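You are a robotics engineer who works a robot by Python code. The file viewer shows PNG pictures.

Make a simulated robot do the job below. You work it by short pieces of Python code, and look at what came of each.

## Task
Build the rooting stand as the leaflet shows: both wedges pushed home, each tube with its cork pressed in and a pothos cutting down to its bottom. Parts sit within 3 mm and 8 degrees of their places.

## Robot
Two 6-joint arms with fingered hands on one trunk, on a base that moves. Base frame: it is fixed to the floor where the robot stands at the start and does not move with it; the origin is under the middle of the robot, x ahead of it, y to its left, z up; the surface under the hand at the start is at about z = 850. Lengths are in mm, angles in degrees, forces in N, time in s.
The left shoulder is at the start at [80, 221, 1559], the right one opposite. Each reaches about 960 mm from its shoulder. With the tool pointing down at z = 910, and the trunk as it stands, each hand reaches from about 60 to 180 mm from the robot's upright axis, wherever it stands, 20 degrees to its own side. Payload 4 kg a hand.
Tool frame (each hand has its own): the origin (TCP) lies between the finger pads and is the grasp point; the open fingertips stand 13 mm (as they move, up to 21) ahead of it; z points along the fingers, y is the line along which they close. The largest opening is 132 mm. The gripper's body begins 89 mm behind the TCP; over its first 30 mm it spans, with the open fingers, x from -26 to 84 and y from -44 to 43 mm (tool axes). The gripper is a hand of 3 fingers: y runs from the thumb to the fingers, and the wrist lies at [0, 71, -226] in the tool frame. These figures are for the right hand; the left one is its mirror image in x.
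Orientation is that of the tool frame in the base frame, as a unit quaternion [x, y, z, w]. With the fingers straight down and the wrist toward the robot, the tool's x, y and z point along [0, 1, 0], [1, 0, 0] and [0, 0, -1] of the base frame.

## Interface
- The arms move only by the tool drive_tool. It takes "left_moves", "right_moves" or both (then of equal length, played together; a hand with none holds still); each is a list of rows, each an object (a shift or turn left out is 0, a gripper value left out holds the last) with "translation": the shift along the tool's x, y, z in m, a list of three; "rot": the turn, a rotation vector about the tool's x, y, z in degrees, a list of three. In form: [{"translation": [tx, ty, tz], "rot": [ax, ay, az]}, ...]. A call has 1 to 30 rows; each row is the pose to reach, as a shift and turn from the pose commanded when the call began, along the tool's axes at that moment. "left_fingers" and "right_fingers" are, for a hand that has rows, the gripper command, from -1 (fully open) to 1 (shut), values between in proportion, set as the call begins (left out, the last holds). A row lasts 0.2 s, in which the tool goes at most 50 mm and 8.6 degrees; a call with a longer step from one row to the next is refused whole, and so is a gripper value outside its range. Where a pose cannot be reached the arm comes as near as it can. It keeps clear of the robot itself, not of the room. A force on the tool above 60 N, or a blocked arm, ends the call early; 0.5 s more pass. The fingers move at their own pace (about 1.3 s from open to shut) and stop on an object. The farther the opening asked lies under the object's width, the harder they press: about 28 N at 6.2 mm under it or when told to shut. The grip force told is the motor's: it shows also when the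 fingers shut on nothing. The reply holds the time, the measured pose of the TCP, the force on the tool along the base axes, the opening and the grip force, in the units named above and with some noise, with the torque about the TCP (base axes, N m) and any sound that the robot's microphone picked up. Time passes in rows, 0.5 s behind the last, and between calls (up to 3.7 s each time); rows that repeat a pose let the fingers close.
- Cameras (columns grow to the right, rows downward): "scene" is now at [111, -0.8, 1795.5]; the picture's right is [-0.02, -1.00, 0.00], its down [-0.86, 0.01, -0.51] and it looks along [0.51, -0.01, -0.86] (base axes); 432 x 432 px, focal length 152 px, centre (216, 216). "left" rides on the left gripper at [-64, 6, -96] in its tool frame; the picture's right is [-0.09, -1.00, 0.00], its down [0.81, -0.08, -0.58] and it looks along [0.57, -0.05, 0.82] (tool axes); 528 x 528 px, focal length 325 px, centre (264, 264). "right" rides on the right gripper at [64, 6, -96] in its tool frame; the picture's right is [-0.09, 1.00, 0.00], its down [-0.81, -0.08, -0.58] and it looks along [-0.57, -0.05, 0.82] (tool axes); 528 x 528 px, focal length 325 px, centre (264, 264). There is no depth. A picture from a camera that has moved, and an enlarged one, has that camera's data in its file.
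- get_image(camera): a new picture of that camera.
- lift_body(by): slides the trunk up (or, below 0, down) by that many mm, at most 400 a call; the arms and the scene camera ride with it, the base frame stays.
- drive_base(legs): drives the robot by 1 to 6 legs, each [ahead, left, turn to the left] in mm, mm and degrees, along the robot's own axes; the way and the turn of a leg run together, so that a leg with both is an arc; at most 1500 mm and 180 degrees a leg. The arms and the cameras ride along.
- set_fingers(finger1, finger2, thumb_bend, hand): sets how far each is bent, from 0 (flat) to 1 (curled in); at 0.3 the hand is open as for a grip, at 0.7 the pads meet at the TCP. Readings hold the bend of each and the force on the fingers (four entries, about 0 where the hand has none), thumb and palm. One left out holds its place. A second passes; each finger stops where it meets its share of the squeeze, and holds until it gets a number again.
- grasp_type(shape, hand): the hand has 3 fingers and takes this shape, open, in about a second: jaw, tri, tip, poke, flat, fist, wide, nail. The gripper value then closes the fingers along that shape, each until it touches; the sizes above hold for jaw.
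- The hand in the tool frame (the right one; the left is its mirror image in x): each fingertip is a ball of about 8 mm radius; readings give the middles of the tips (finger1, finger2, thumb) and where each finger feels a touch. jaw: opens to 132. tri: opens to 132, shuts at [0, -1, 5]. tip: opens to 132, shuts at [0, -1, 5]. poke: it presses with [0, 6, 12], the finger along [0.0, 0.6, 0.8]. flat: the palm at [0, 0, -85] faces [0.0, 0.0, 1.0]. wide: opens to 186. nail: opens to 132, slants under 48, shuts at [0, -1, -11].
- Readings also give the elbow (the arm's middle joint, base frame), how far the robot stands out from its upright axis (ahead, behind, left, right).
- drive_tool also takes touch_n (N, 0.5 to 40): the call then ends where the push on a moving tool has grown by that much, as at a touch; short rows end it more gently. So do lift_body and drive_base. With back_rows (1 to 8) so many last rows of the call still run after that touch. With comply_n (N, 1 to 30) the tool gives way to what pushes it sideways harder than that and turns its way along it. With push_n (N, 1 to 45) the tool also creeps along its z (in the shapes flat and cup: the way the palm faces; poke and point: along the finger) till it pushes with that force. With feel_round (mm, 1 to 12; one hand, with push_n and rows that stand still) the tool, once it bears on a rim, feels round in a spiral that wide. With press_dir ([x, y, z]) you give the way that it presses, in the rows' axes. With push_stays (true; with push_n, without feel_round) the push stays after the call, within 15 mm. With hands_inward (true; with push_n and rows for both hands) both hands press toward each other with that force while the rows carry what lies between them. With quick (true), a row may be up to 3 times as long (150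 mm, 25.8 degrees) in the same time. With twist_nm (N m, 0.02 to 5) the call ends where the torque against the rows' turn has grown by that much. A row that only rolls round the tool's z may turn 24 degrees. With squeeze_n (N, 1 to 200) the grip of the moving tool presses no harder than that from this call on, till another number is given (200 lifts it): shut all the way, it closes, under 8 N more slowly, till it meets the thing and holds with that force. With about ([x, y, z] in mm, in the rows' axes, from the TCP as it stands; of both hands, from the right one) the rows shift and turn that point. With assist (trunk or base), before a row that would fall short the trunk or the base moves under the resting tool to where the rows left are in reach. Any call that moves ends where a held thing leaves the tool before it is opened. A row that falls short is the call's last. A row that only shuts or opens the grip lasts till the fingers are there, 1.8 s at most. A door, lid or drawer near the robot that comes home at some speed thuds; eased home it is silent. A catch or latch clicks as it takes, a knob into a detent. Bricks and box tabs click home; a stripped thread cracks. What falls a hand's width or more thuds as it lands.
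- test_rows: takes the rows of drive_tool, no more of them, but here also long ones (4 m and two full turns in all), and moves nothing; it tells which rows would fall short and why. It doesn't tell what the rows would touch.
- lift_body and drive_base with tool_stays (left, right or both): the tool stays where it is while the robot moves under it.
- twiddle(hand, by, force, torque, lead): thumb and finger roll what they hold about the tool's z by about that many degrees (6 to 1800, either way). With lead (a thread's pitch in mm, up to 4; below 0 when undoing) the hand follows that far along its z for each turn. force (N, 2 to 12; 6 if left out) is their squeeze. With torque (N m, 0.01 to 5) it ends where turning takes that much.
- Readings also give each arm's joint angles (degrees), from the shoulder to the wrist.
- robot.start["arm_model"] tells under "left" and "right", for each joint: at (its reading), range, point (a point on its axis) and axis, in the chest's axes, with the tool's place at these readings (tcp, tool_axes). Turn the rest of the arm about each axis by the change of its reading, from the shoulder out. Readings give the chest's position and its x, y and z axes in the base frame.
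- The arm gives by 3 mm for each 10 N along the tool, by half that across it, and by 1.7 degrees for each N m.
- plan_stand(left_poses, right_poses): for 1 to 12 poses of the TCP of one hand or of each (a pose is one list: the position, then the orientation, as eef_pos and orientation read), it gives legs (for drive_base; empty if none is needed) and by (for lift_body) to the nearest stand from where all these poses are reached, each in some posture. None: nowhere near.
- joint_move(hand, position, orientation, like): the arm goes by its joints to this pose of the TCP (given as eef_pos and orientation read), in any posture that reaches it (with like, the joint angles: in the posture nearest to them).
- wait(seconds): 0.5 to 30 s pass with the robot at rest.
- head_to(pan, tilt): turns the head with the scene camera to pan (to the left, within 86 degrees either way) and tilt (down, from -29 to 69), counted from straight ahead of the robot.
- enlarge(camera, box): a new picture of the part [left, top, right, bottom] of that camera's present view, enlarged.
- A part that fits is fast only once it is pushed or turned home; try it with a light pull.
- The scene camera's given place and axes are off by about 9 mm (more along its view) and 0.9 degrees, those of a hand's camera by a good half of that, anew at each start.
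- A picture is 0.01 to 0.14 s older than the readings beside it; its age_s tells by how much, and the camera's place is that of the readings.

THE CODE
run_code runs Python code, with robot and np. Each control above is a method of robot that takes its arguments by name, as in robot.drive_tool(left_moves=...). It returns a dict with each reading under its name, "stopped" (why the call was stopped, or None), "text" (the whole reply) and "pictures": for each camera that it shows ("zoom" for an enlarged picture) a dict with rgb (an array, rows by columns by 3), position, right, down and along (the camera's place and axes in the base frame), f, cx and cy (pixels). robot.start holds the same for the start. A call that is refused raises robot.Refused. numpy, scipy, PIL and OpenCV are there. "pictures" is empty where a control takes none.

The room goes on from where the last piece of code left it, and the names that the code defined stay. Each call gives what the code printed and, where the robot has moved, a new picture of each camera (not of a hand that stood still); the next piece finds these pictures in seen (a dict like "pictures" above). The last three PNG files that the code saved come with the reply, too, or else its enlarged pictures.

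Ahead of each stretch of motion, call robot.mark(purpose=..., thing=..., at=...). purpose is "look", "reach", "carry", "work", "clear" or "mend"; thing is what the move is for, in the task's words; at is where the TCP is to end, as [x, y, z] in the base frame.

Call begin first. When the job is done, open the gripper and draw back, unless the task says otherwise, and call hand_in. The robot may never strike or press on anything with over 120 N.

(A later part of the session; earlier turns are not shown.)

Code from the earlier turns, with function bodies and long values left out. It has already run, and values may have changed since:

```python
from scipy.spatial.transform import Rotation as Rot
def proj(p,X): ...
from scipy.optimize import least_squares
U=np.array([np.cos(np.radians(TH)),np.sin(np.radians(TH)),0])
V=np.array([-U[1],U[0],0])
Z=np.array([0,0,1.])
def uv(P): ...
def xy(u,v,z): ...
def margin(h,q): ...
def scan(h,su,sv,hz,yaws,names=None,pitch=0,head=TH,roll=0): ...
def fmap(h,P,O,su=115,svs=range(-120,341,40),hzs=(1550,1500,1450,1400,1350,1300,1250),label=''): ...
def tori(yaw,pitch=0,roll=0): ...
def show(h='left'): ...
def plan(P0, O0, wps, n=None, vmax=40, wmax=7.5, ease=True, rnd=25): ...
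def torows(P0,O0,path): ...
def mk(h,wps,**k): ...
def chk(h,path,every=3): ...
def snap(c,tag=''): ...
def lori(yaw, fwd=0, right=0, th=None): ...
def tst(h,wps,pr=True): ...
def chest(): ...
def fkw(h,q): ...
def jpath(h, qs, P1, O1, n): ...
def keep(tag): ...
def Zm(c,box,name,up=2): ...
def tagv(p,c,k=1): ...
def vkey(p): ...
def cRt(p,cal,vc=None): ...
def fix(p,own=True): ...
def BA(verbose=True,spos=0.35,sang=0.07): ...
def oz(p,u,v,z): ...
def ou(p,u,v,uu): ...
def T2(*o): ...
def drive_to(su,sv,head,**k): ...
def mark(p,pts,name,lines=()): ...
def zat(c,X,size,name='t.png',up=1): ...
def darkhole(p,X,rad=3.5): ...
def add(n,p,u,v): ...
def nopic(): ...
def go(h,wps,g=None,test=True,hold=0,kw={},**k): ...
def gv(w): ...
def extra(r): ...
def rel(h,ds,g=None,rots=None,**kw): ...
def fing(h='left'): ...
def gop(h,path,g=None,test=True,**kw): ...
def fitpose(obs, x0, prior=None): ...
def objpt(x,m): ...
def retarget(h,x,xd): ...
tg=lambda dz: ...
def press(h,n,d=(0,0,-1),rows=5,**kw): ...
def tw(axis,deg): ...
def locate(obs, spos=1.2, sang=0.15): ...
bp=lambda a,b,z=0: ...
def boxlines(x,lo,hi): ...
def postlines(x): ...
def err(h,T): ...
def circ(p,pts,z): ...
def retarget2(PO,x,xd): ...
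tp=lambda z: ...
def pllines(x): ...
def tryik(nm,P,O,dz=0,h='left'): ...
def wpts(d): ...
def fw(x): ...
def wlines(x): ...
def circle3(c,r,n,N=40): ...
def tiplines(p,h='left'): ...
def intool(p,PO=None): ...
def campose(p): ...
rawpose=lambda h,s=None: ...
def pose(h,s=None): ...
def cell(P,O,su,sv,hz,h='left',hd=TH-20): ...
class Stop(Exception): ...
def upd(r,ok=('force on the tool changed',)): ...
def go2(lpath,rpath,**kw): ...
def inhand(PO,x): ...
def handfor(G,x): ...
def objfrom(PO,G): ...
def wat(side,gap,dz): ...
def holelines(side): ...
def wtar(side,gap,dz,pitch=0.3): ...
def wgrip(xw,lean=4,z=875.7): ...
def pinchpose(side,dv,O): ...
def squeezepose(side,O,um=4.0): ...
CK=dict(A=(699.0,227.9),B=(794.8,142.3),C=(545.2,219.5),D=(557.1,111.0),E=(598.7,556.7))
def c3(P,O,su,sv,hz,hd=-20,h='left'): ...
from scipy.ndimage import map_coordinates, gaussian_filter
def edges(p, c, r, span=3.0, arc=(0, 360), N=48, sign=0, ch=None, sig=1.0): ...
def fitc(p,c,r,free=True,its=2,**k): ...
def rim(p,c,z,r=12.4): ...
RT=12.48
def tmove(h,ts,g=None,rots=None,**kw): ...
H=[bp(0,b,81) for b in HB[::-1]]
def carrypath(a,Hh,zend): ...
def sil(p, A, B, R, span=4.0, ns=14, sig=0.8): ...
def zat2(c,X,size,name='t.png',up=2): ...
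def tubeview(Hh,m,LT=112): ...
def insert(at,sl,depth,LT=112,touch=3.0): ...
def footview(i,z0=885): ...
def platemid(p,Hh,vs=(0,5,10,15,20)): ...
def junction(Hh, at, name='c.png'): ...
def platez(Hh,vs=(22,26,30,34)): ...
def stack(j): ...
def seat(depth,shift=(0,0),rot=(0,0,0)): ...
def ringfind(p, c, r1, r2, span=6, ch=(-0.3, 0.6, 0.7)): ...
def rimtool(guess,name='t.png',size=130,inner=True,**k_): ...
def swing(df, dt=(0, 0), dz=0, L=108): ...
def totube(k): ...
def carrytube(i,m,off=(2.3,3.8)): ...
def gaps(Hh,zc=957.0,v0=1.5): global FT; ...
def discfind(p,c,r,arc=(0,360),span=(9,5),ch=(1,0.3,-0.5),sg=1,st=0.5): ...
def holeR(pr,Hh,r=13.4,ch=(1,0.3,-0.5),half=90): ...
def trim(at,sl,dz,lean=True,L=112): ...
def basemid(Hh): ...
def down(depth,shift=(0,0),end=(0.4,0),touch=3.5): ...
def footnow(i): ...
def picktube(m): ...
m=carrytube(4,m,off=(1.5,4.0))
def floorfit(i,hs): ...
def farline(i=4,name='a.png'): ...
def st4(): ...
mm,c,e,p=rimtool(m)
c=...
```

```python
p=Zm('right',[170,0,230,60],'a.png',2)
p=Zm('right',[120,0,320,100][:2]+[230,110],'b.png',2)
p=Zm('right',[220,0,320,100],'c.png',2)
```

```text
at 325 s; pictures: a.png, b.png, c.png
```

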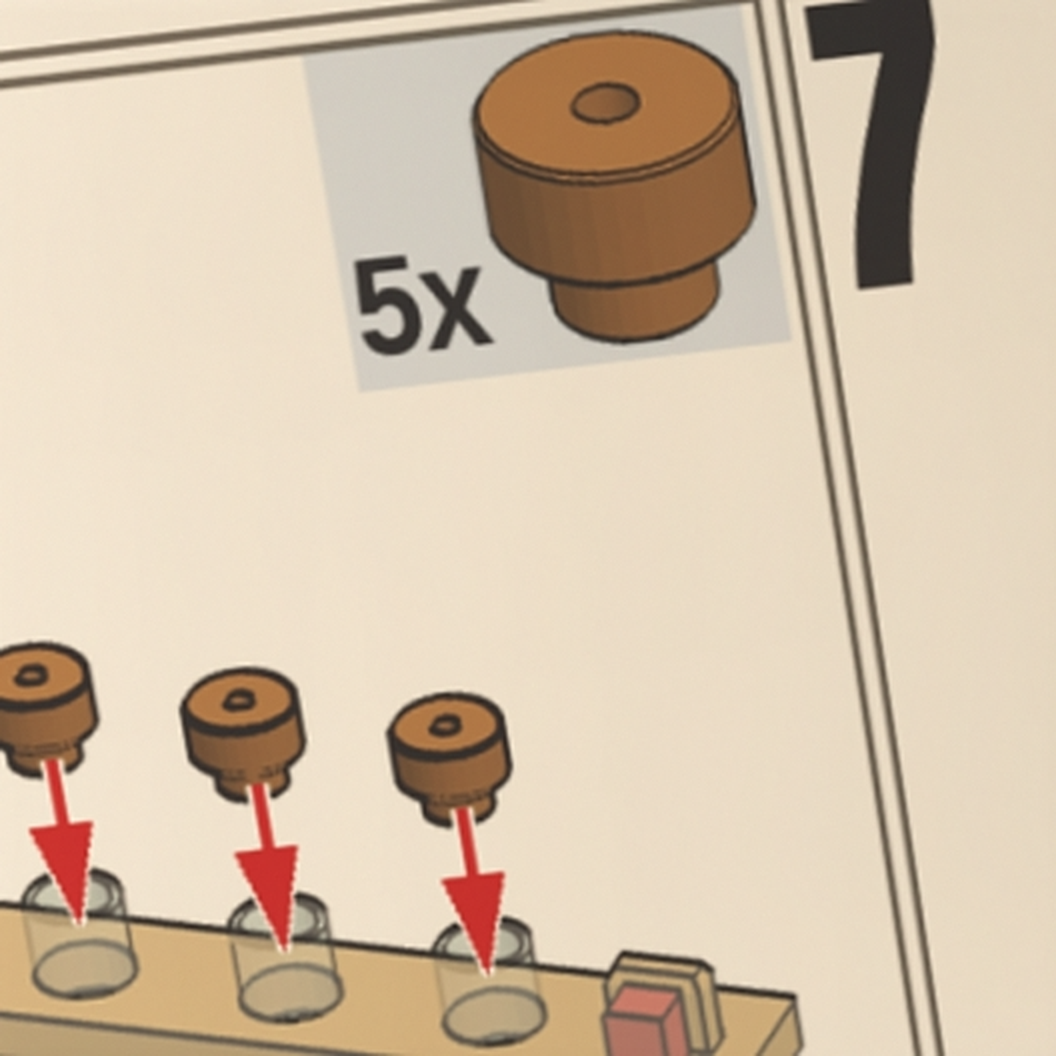

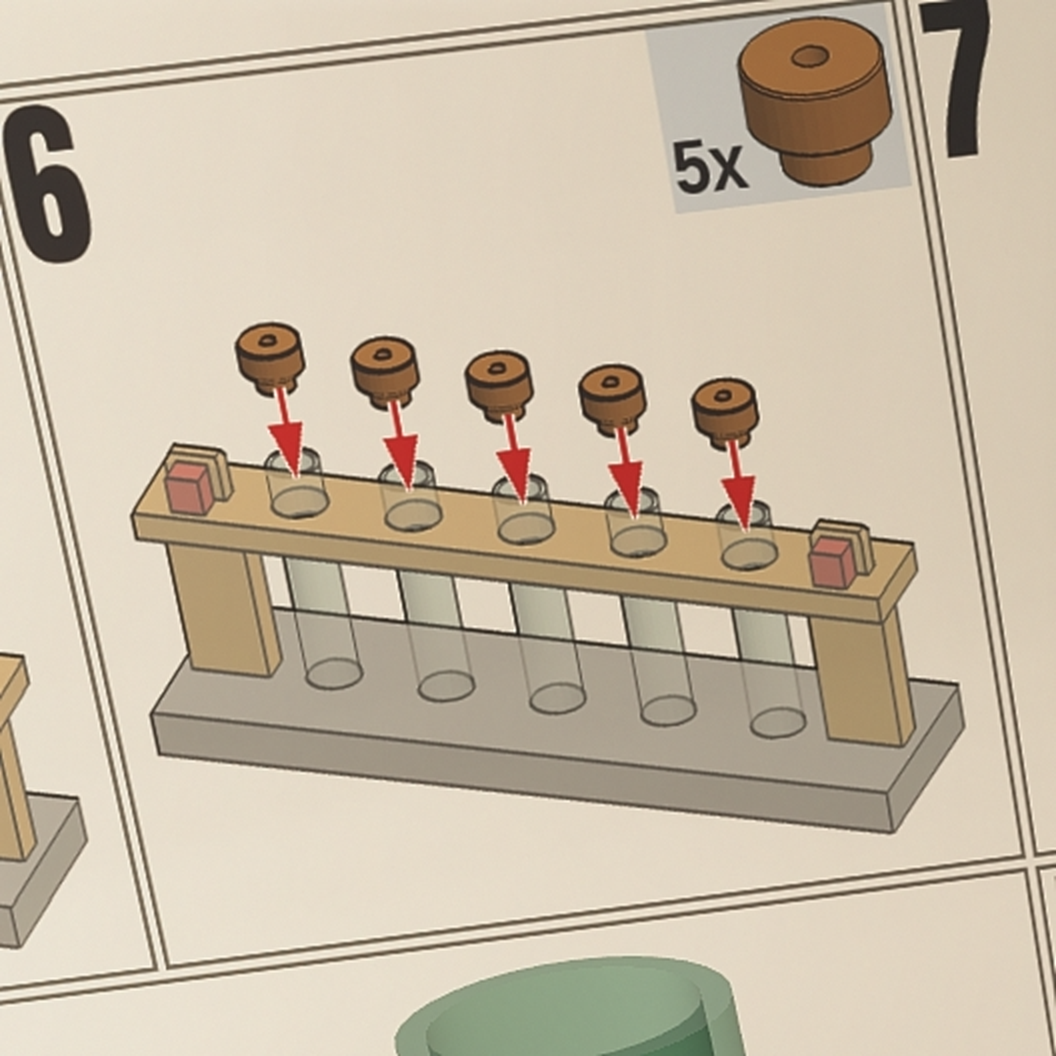

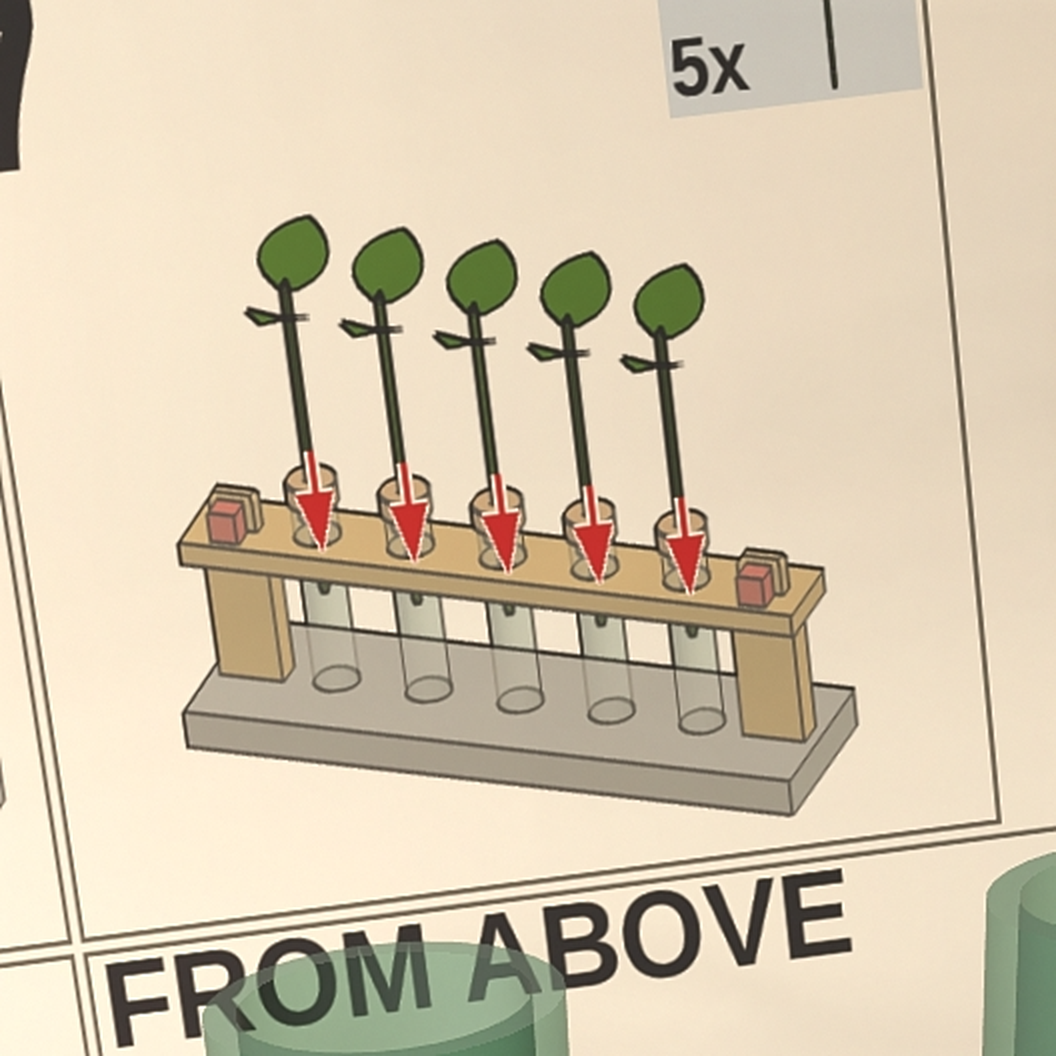

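```python
P0,O0=pose('left'); a=uv(P0); t=np.array(CK['D'])+(2.5,1.0); CY=-168
robot.mark(purpose='clear',thing='tube',at=xy(a[0],a[1],1000).tolist())
rel('left',[(0,0,0)],g=gv(44))
robot.mark(purpose='reach',thing='cork',at=xy(t[0],t[1],882).tolist())
wps=[(xy(a[0],a[1],1003),O0),(xy(a[0]-2,a[1]+30,1014),tori(-179)),(xy(t[0]+2,t[1]-75,1005),tori(-173)),(xy(t[0],t[1]-5,960),tori(CY)),(xy(t[0],t[1],935),tori(CY)),(xy(t[0],t[1],918),tori(CY))]
gop('left',plan(P0,O0,wps,rnd=12,vmax=40))
p=zat2('left',xy(CK['D'][0],CK['D'][1],878),110,'a.png',2)
```

```text
t=325.9 stop=None left uvz=[572.2  -87.88 968.64] F=[ 0.68 -1.32 -0.2 ] M=[ 0.01 -0.01 -0.02] gap=45.1 grip=0.1 q=[-30.1, 9.1, 0.0, 106.1, -27.6, -88.4, -135.4] z=[-0.04 -0.02 -1.  ] y=[-1.   -0.    0.04]
t=328.8 stop=None left uvz=[561.3  112.53 914.79] F=[-0.49  0.64  0.4 ] M=[0.01 0.01 0.03] gap=44.1 grip=0.1 q=[-9.5, -13.1, 0.0, 120.2, -26.0, -76.4, -139.2] z=[ 0.  0. -1.] y=[-0.98 -0.21 -0.  ]
at 329 s; pictures: scene, left, a.png
```

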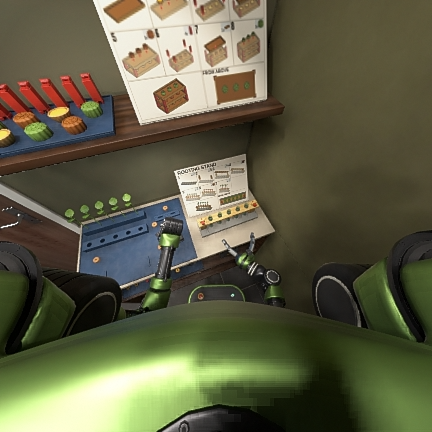

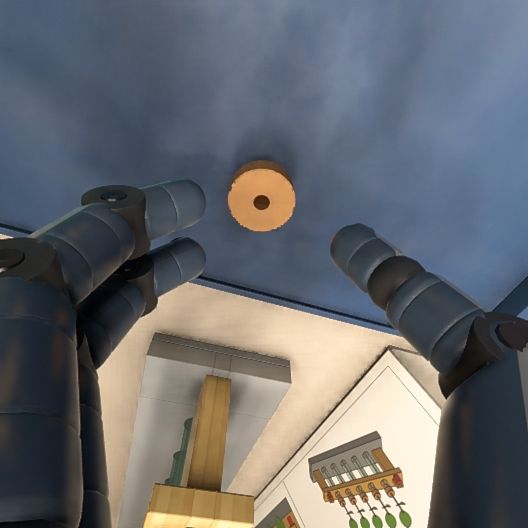

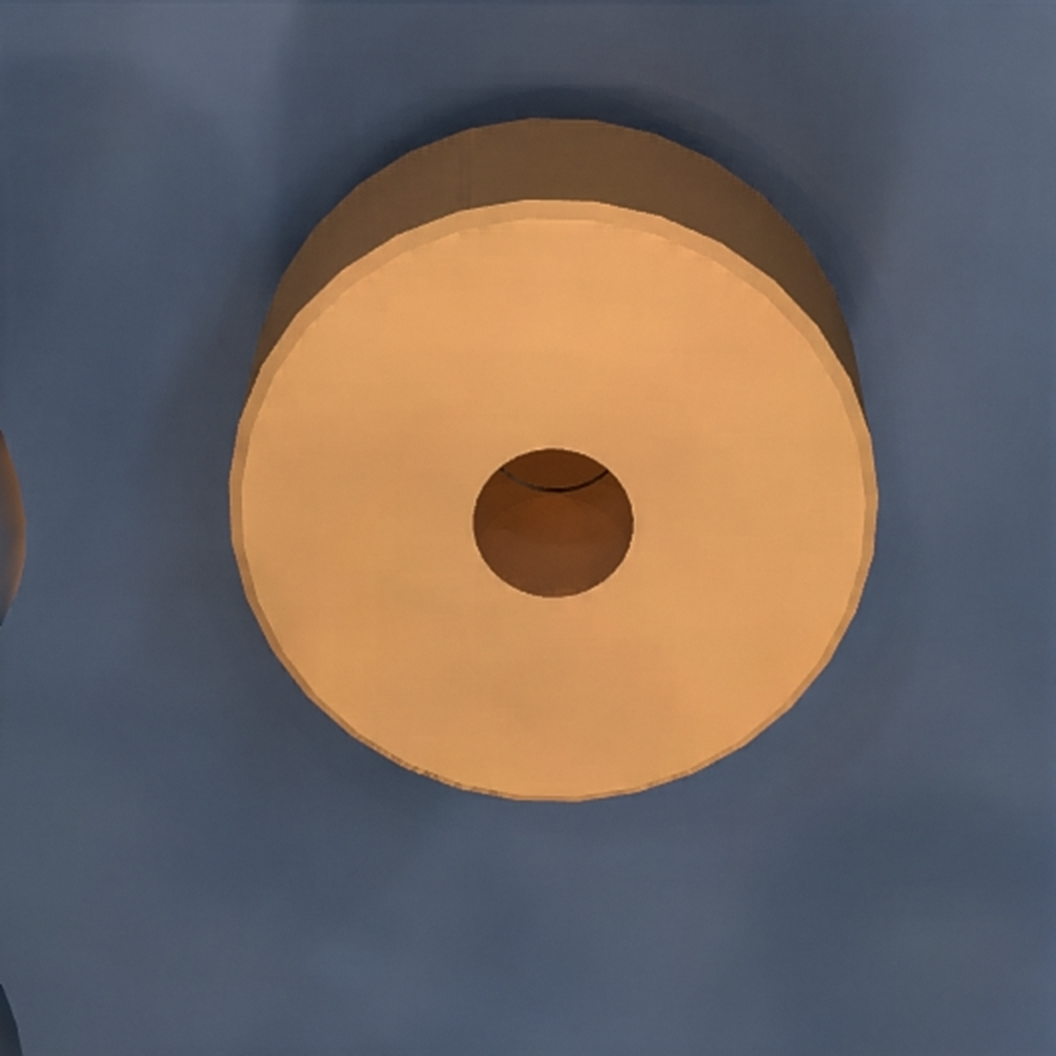

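```python
def corkfit(p,c,rh=3.75,R=15.8,search=(7,7)):
    c=discfind(p,c,rh,span=search,ch=(1,0.3,-0.5),sg=1,st=0.5)
    c,r,e,E=fitc(p,c,rh,sign=1,span=1.2,its=3,ch=(1,0,0))
    c2,R2,e2,E=fitc(p,c,r*4.05,sign=-1,span=1.6,its=2,ch=(1,0,-1),N=64)
    return c,r,e,c2,R2,e2
pD1=p
for z in (878,882,886,890):
    print(z,[np.round(x,2) for x in corkfit(p,np.r_[CK['D'],z])])
print(uv(fix(p)['position']))
# head's lower edge: near side
for zt in (882,886):
    c,r,e,c2,R2,e2=corkfit(p,np.r_[CK['D'],zt]); cam=uv(fix(p)['position']); d=(cam-c)[:2]; d/=np.linalg.norm(d)
    for zb in np.arange(zt-18,zt-10,1.0):
        print(zt,zb,proj(fix(p),xy(*(c[:2]+d*R2),zb)).round(0),end='; ')
    print()
```

```text
878 [array([558.04, 111.6 , 878.  ]), np.float64(3.63), np.float64(0.0), array([557.97, 111.88, 878.  ]), np.float64(14.64), np.float64(0.03)]
882 [array([557.52, 113.34, 882.  ]), np.float64(3.52), np.float64(0.0), array([557.45, 113.62, 882.  ]), np.float64(14.19), np.float64(0.03)]
886 [array([557.  , 115.09, 886.  ]), np.float64(3.41), np.float64(0.0), array([556.93, 115.35, 886.  ]), np.float64(13.74), np.float64(0.03)]
890 [array([556.48, 116.83, 890.  ]), np.float64(3.3), np.float64(0.0), array([556.41, 117.09, 890.  ]), np.float64(13.3), np.float64(0.03)]
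[ 541.02  168.64 1008.8 ]
882 864.0 [561.  74.]; 882 865.0 [561.  80.]; 882 866.0 [561.  87.]; 882 867.0 [561.  94.]; 882 868.0 [561. 101.]; 882 869.0 [561. 108.]; 882 870.0 [560. 115.]; 882 871.0 [560. 122.]; 
886 868.0 [561.  70.]; 886 869.0 [561.  77.]; 886 870.0 [561.  83.]; 886 871.0 [561.  90.]; 886 872.0 [561.  98.]; 886 873.0 [561. 105.]; 886 874.0 [560. 112.]; 886 875.0 [560. 119.];
at 329 s; pictures: none, as the robot has not moved
```

```python
RH=3.575; GC=np.array([0.6,2.2,-0.5])
def corktool(guess,name='t.png',size=130,search=(6,6)):
    P0,O0=pose('left'); c=uv(P0+O0@np.array(guess,float)); p=zat2('left',xy(*c),size,name,1); cam=uv(fix(p)['position'])
    c=discfind(p,c,RH,span=search,ch=(1,0.3,-0.5),sg=1,st=0.5)
    for it in range(3):
        c2,rr,e,E=fitc(p,c,RH,sign=1,span=1.0,ch=(1,0,0)); c=cam+(c2-cam)*RH/rr
    return O0.T@(xy(*c)-P0),c,round(e,2),p
P0,O0=pose('left'); mc,c,e,p=corktool(O0.T@(xy(557.8,112.4,880)-P0)); print(mc,c,e)
d=mc-GC
tmove('left',[d*[.6,.6,.2],d*[.9,.9,.5],d*[1,1,.8],d*[1,1,.97]],touch_n=4)
mc,c,e,p=corktool(GC); print(mc,c,e); fing()
```

```text
[-0.48  3.48 35.19] [557.83 112.29 879.6 ] 0.0
t=330.6 stop=None left uvz=[556.64 112.58 882.74] F=[0.69 0.09 0.  ] M=[-0.03  0.01  0.06] gap=44.1 grip=0.0 q=[-9.7, -14.2, 0.0, 115.8, -26.8, -71.6, -136.4] z=[-0. -0. -1.] y=[-0.98 -0.21  0.  ]
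[0.4  1.05 3.17] [555.7  111.96 879.57] 0.0
[[-12.1, 29.9, 5.1], [11.6, 29.8, 7.2], [0.2, -31.1, 3.8]] [0.1, 0.1, 0.0, 0.0, 0.1, 0.0] {'left_touch': [[-7.9, 12.6, 5.0], [8.8, 12.0, 5.3], [0.1, -10.7, 4.9]]}
at 331 s; pictures: scene, left, t.png
```

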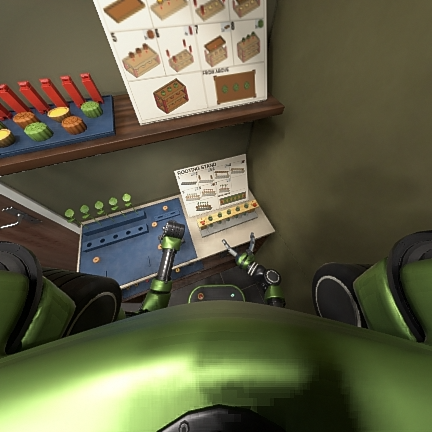

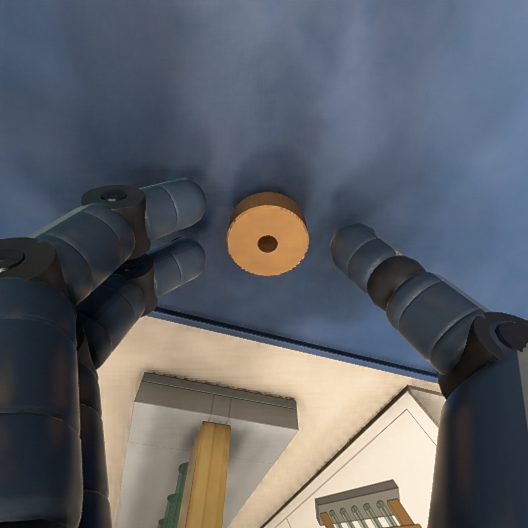

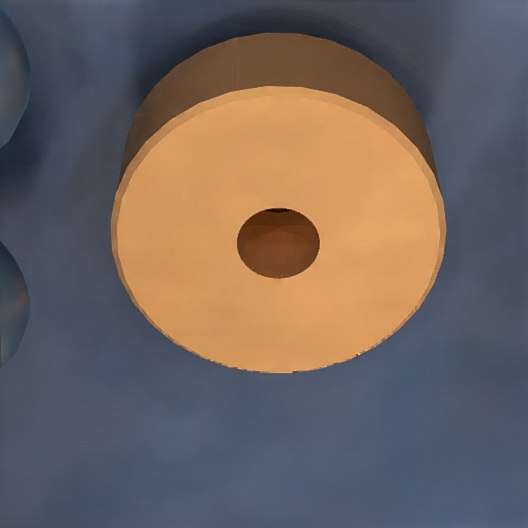

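```python
tmove('left',[(mc-GC)*[1,.8,.9]])
tmove('left',[(0,0,0)],g=gv(20.3)); fing()
mc,c,e,p=corktool(GC); print(mc,c,e)
```

```text
t=331.2 stop=None left uvz=[558.53 112.25 880.06] F=[-0.56 -0.38  0.  ] M=[-0.03  0.01 -0.02] gap=44.1 grip=0.1 q=[-9.5, -14.2, 0.0, 115.2, -26.8, -71.0, -136.4] z=[ 0. -0. -1.] y=[-0.98 -0.21 -0.  ]
t=332.8 stop=None left uvz=[558.5  112.37 879.85] F=[-0.13 -0.52  1.  ] M=[0.02 0.05 0.02] gap=23.5 grip=12.8 q=[-9.4, -14.2, 0.0, 115.2, -26.8, -70.9, -136.4] z=[ 0. -0. -1.] y=[-0.98 -0.21 -0.  ]
[[-12.2, 14.9, 3.1], [12.0, 17.7, 4.0], [0.4, -15.8, 1.8]] [3.7, 7.9, 0.1, 0.0, 10.2, 0.0] {'left_touch': [[-8.8, 14.5, 3.9], [7.8, 14.3, 4.0], [-0.4, -10.3, 1.8]]}
[ 0.46  4.37 -1.07] [554.33 111.01 880.91] 0.06
at 333 s; pictures: scene, left, t.png
```

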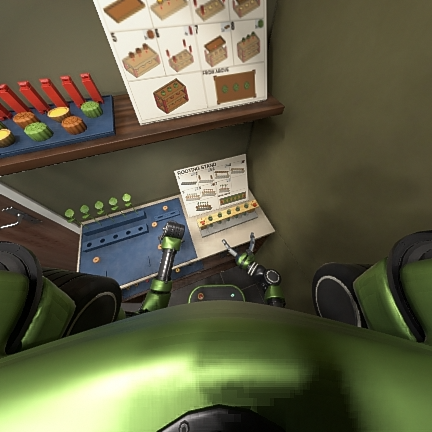

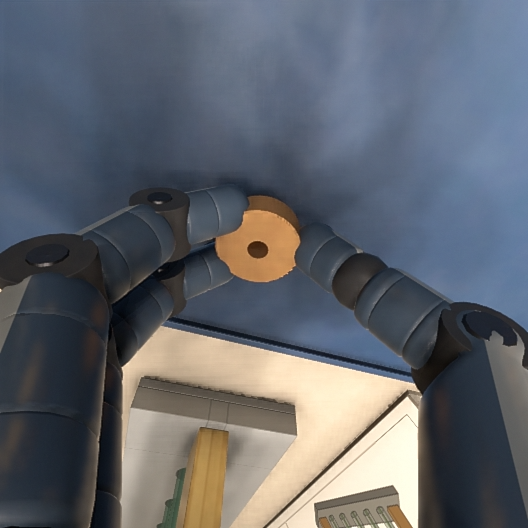

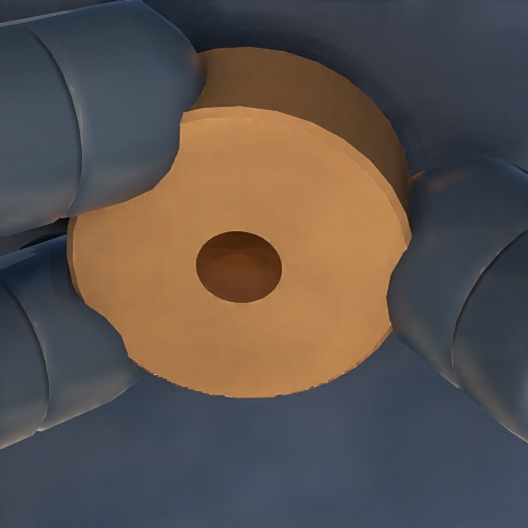

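```python
def corkpose(x0,name='t.png',size=130,its=4,show_=True,HH=11.6,RO=14.45):
    # x: top centre in the tool frame, axis slopes (dx/dz,dy/dz)
    P0,O0=pose('left'); x=np.array(x0,float); p=zat2('left',P0+O0@x[:3],size,name,2); q=fix(p)
    rgb=p['rgb'].astype(float); gR=gaussian_filter(rgb[...,0],1.2); gO=gaussian_filter(rgb[...,0]-rgb[...,2],1.2); cam=O0.T@(np.array(q['position'])-P0)
    def fr(x):
        a=np.array([x[3],x[4],1.]); a/=np.linalg.norm(a); e1=np.array([1,0,0.])-a*a[0]; e1/=np.linalg.norm(e1); return a,e1,np.cross(a,e1)
    spec=[(RH,0,np.arange(0,360,12),gR,1,1.0),(RO,0.55,np.arange(-28,29,5),gO,-1,1.5),(RO,HH,np.arange(185,250,5),gO,-1,2.5),(RO,0.55,np.arange(182,245,6),gR,-1,1.5),(RO,0.55,np.arange(-62,-28,6),gO,-1,1.5)]
    for it in range(its):
        a,e1,e2=fr(x); obs=[]
        for r,h,ans,g,sg,span in spec:
            s=np.linspace(-span,span,41)*(1 if it<2 else 0.5)
            for an in np.radians(ans):
                d=np.cos(an)*e1+np.sin(an)*e2; X=x[:3]+h*a+(r+s)[:,None]*d; px=proj(q,P0+X@O0.T)
                dd=sg*np.gradient(map_coordinates(g,[px[:,1]-.5,px[:,0]-.5],order=1,mode='nearest')); j=dd.argmax()
                if j in(0,40) or dd[j]<0.4: continue
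                w=np.maximum(dd-0.6*dd[j],0)*(np.abs(np.arange(41)-j)<6); Xe=x[:3]+h*a+(r+w@s/w.sum())*d; obs.append((r,h,Xe-cam))
        def f(x):
            a,_,_=fr(x); o=[]
            for r,h,ray in obs:
                c=x[:3]+h*a; X=cam+ray*((c-cam)@a)/(ray@a); o.append(np.linalg.norm(X-c)-r)
            return np.array(o)
        s_=least_squares(f,x,loss='cauchy',f_scale=0.1); x=s_.x
    a,e1,e2=fr(x)
    mark(p,[],name,[circle3(P0+O0@(x[:3]+h*a),r,O0@a) for r,h in((RH,0),(RO,0.55),(RO,HH))])
    if show_: print('cork top',x[:3].round(2),'tilt deg',np.degrees(np.arctan(x[3:])).round(1),'n',len(obs),'err',np.median(np.abs(s_.fun)).round(3),'axis table',uv(O0@a).round(3))
    return x
xc=corkpose(np.r_[mc,0,-0.12],its=5)
```

```text
cork top [-0.    4.39 -1.78] tilt deg [-1.4 -3.4] n 72 err 0.019 axis table [ 0.05  0.04 -1.  ]
at 333 s; pictures: t.png
```

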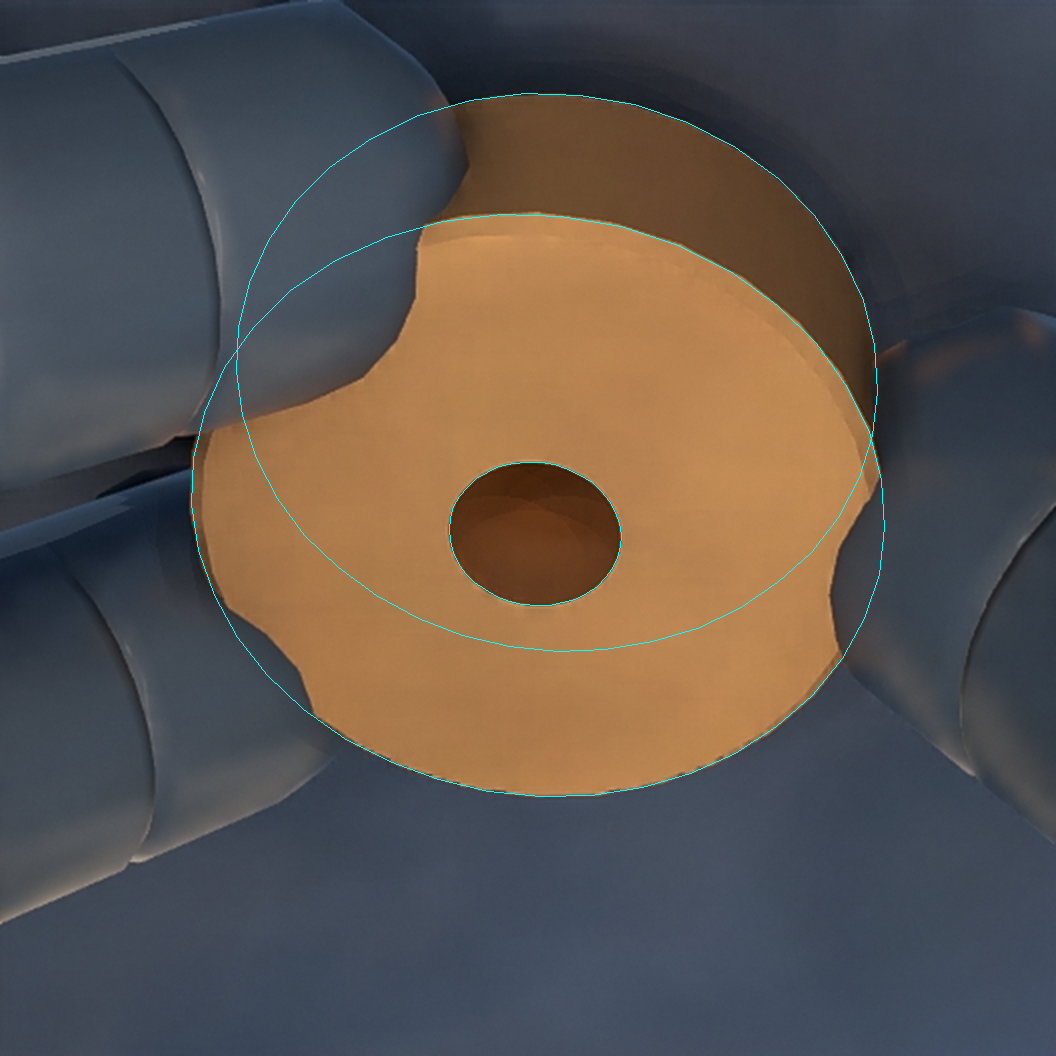

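```python
def upright(x,yaw=180):
    a=np.array([x[3],x[4],1.]); a/=np.linalg.norm(a); ax=np.cross(a,[0,0,1.]); 
    return tori(yaw)@Rot.from_rotvec(ax).as_matrix()
LC=19.9; ZR=972.9
def carrycork(i,x,gap=18,via=None):
    P0,O0=pose('left'); a=uv(P0); O=upright(x); T=uv(xy(H[i][0],H[i][1],ZR+LC+gap)-O@x[:3])
    robot.mark(purpose='carry',thing='cork',at=xy(T[0],T[1],T[2]-gap-8).tolist())
    wps=[(xy(a[0],a[1],a[2]+30),O0)]+(via or [])+[(xy(T[0],30,1022),upright(x,-176)),(xy(T[0],T[1]+25,1030),O),(xy(T[0],T[1],T[2]+14),O),(xy(*T),O)]
    path=[(P0+[0,0,5],O0)]+plan(P0+[0,0,5],O0,wps,rnd=12)
    gop('left',path); fing()
    return corkpose(x)
xc=carrycork(0,xc)
p=zat2('left',xy(H[0][0],H[0][1],ZR),150,'a.png',2)
pr=zat2('right',xy(H[0][0],H[0][1],ZR+15),100,'b.png',2)
```

```text
t=337.4 stop=None left uvz=[ 574.29 -317.04 1007.28] F=[-0.2  -0.03 -0.3 ] M=[-0.02 -0.01  0.  ] gap=21.4 grip=2.5 q=[-43.2, 40.7, 0.0, 63.3, -31.8, -85.0, -118.7] z=[-0.06 -0.03 -1.  ] y=[-1.   -0.    0.06]
[[-11.6, 16.7, 5.1], [12.6, 17.7, 4.9], [0.1, -18.2, 4.6]] [0.2, 1.8, 0.0, 0.1, 2.0, 0.1] {'left_touch': [None, [7.3, 13.5, 4.8], [-0.7, -11.5, 4.4]]}
cork top [-0.75  3.33 -0.11] tilt deg [-0.3  0.2] n 72 err 0.031 axis table [-0.06 -0.02 -1.  ]
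at 337 s; pictures: scene, left, t.png, a.png, b.png
```

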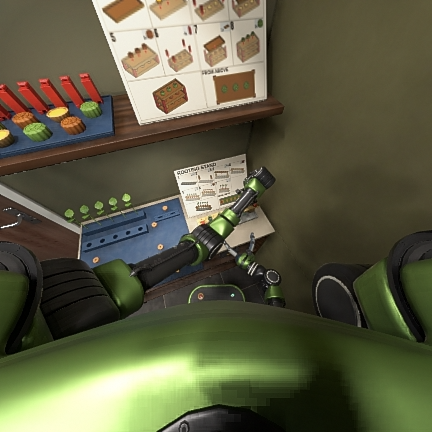

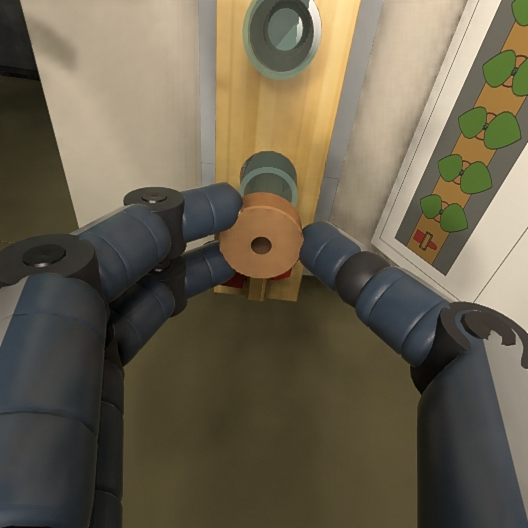

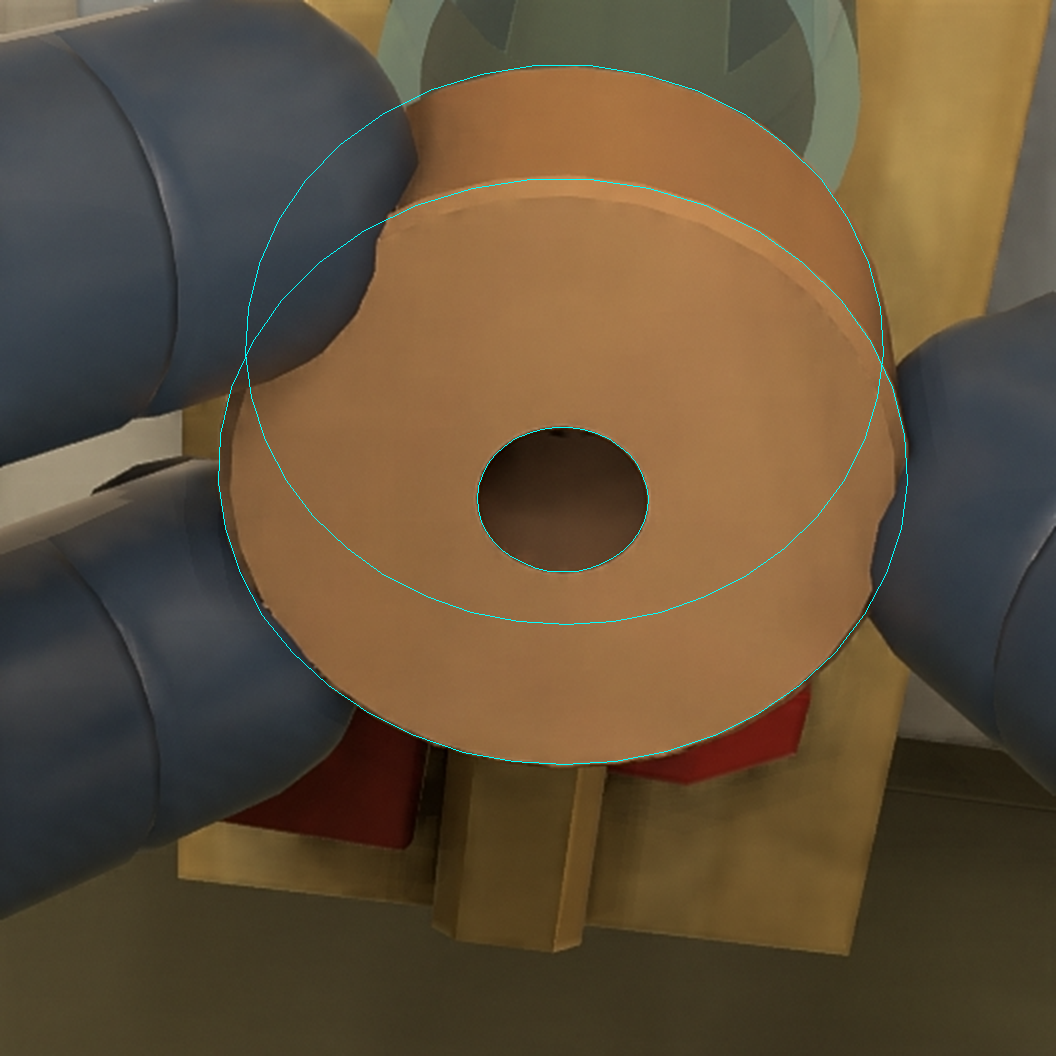

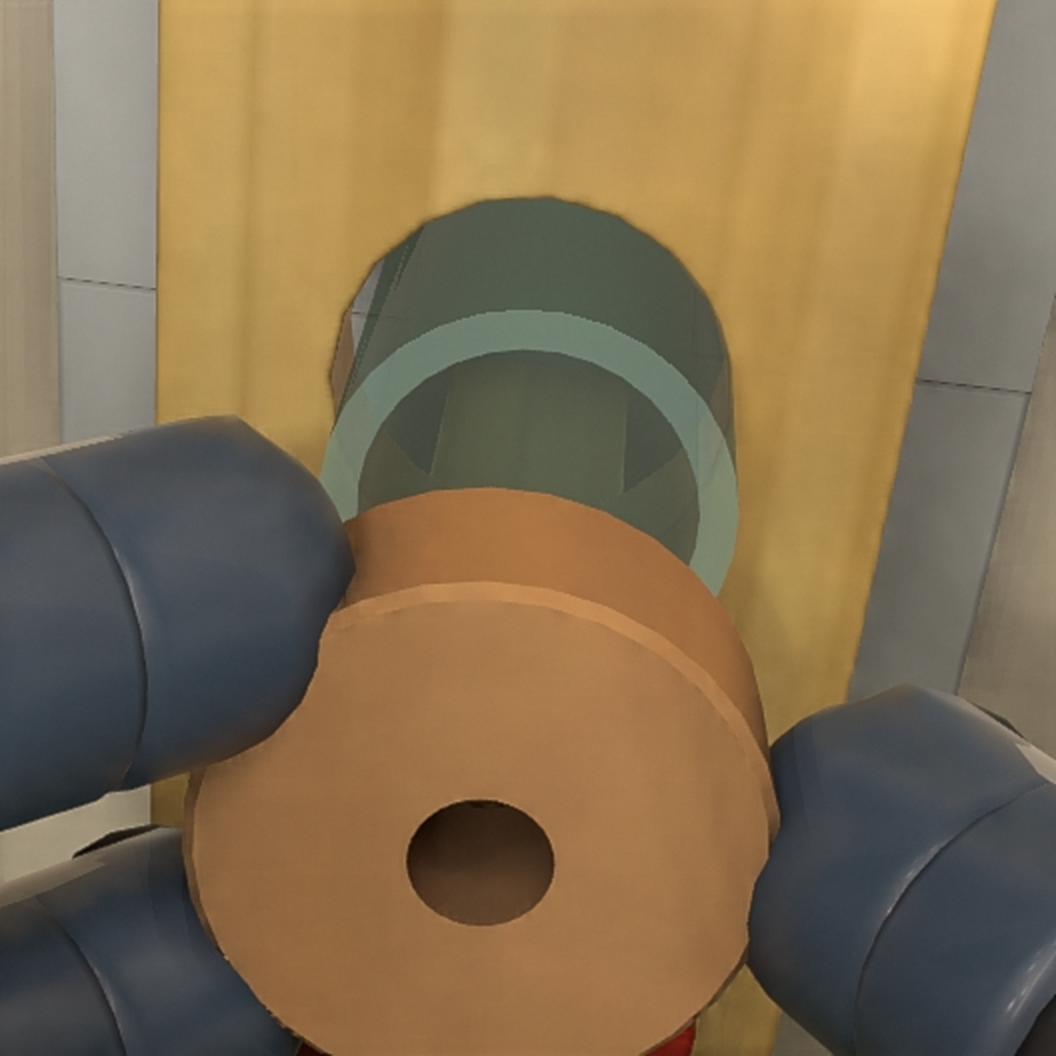

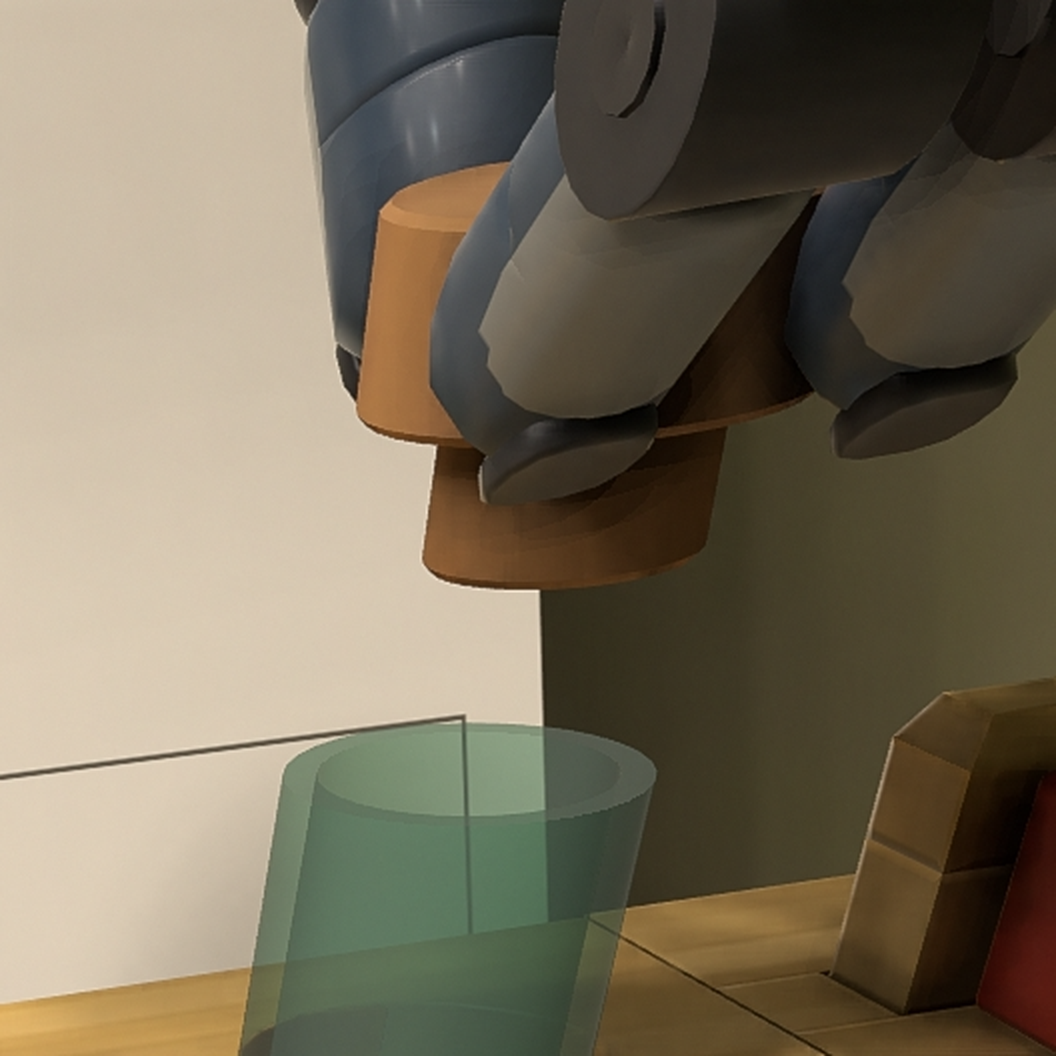

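```python
def mouth(i,arc=(-5,160),name='a.png'):
    p=zat2('left',xy(H[i][0],H[i][1],ZR),130,name,2); cam=uv(fix(p)['position'])
    q=fix(p); g=gaussian_filter(p['rgb'].astype(float)@np.array((-0.3,0.6,0.7)),1.5); an=np.radians(np.linspace(arc[0],arc[1],30)); D=np.stack([np.cos(an),np.sin(an),0*an],1); M=np.array([U,V,Z]); best=(-1e9,)
    def val(cc,r):
        px=proj(q,(cc+r*D)@M); return map_coordinates(g,[px[:,1]-.5,px[:,0]-.5],order=1,mode='nearest')
    for du in np.arange(-4,4.1,0.3):
        for dv in np.arange(-4,4.1,0.3):
            cc=np.array([H[i][0]+du,H[i][1]+dv,ZR+0.5]); s=np.mean(np.clip(val(cc,10.7)-val(cc,9.6),-12,12))+np.mean(np.clip(val(cc,11.9)-val(cc,13.0),-12,12))
            if s>best[0]: best=(s,cc)
    c=best[1]
    for it in range(4):
        c2,rr,e,E=fitc(p,c,10.16,sign=1,span=0.9,arc=arc,ch=(0,0.5,0.5),N=60,sig=1.5); c=cam+(c2-cam)*10.16/rr
    mark(p,[],name,[circle3(xy(*c),10.16,Z)]); return c,e
def corkoff(i,x,arc=(-5,160),side=True):
    x=corkpose(x); P0,O0=pose('left'); a=np.array([x[3],x[4],1.]); a/=np.linalg.norm(a)
    B=uv(P0+O0@(x[:3]+LC*a)); c,e=mouth(i,arc); d=B-c; print('mouth',c.round(2),round(e,2),'shank end off mouth',d.round(2))
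    if side:
        p=zat2('right',xy(H[i][0],H[i][1],ZR+d[2]/2),70,'b.png',2)
        n,o0,o1,k,L=sil(p,np.r_[H[i][:2],958],np.r_[H[i][:2],970],RT,span=4,sig=1.2,ns=14); t=o1
        n,s0,s1,k2,L2=sil(p,np.r_[H[i][:2],ZR+d[2]+1.0],np.r_[H[i][:2],ZR+d[2]+4.0],9.55,span=6,sig=1.2,ns=8)
        mark(p,[],'b.png',L+L2); print('n',n.round(2),'side view: shank-tube',round(s0-t,2),round(s1-t,2),'scale',round(k,3),round(k2,3),'left cam says',round(n[:2]@d[:2],2))
    return x,d,uv(O0@a)
xc,d,ax=corkoff(0,xc)
```

```text
cork top [-0.75  3.33 -0.1 ] tilt deg [-0.3  0.2] n 72 err 0.028 axis table [-0.06 -0.02 -1.  ]
mouth [ 571.16 -313.49  974.06] 0.01 shank end off mouth [-1.42 -3.26 13.64]
n [ 0.5   0.87 -0.  ] side view: shank-tube -3.3 -3.2 scale 1.004 0.95 left cam says -3.53
at 337 s; pictures: t.png, a.png, b.png
```

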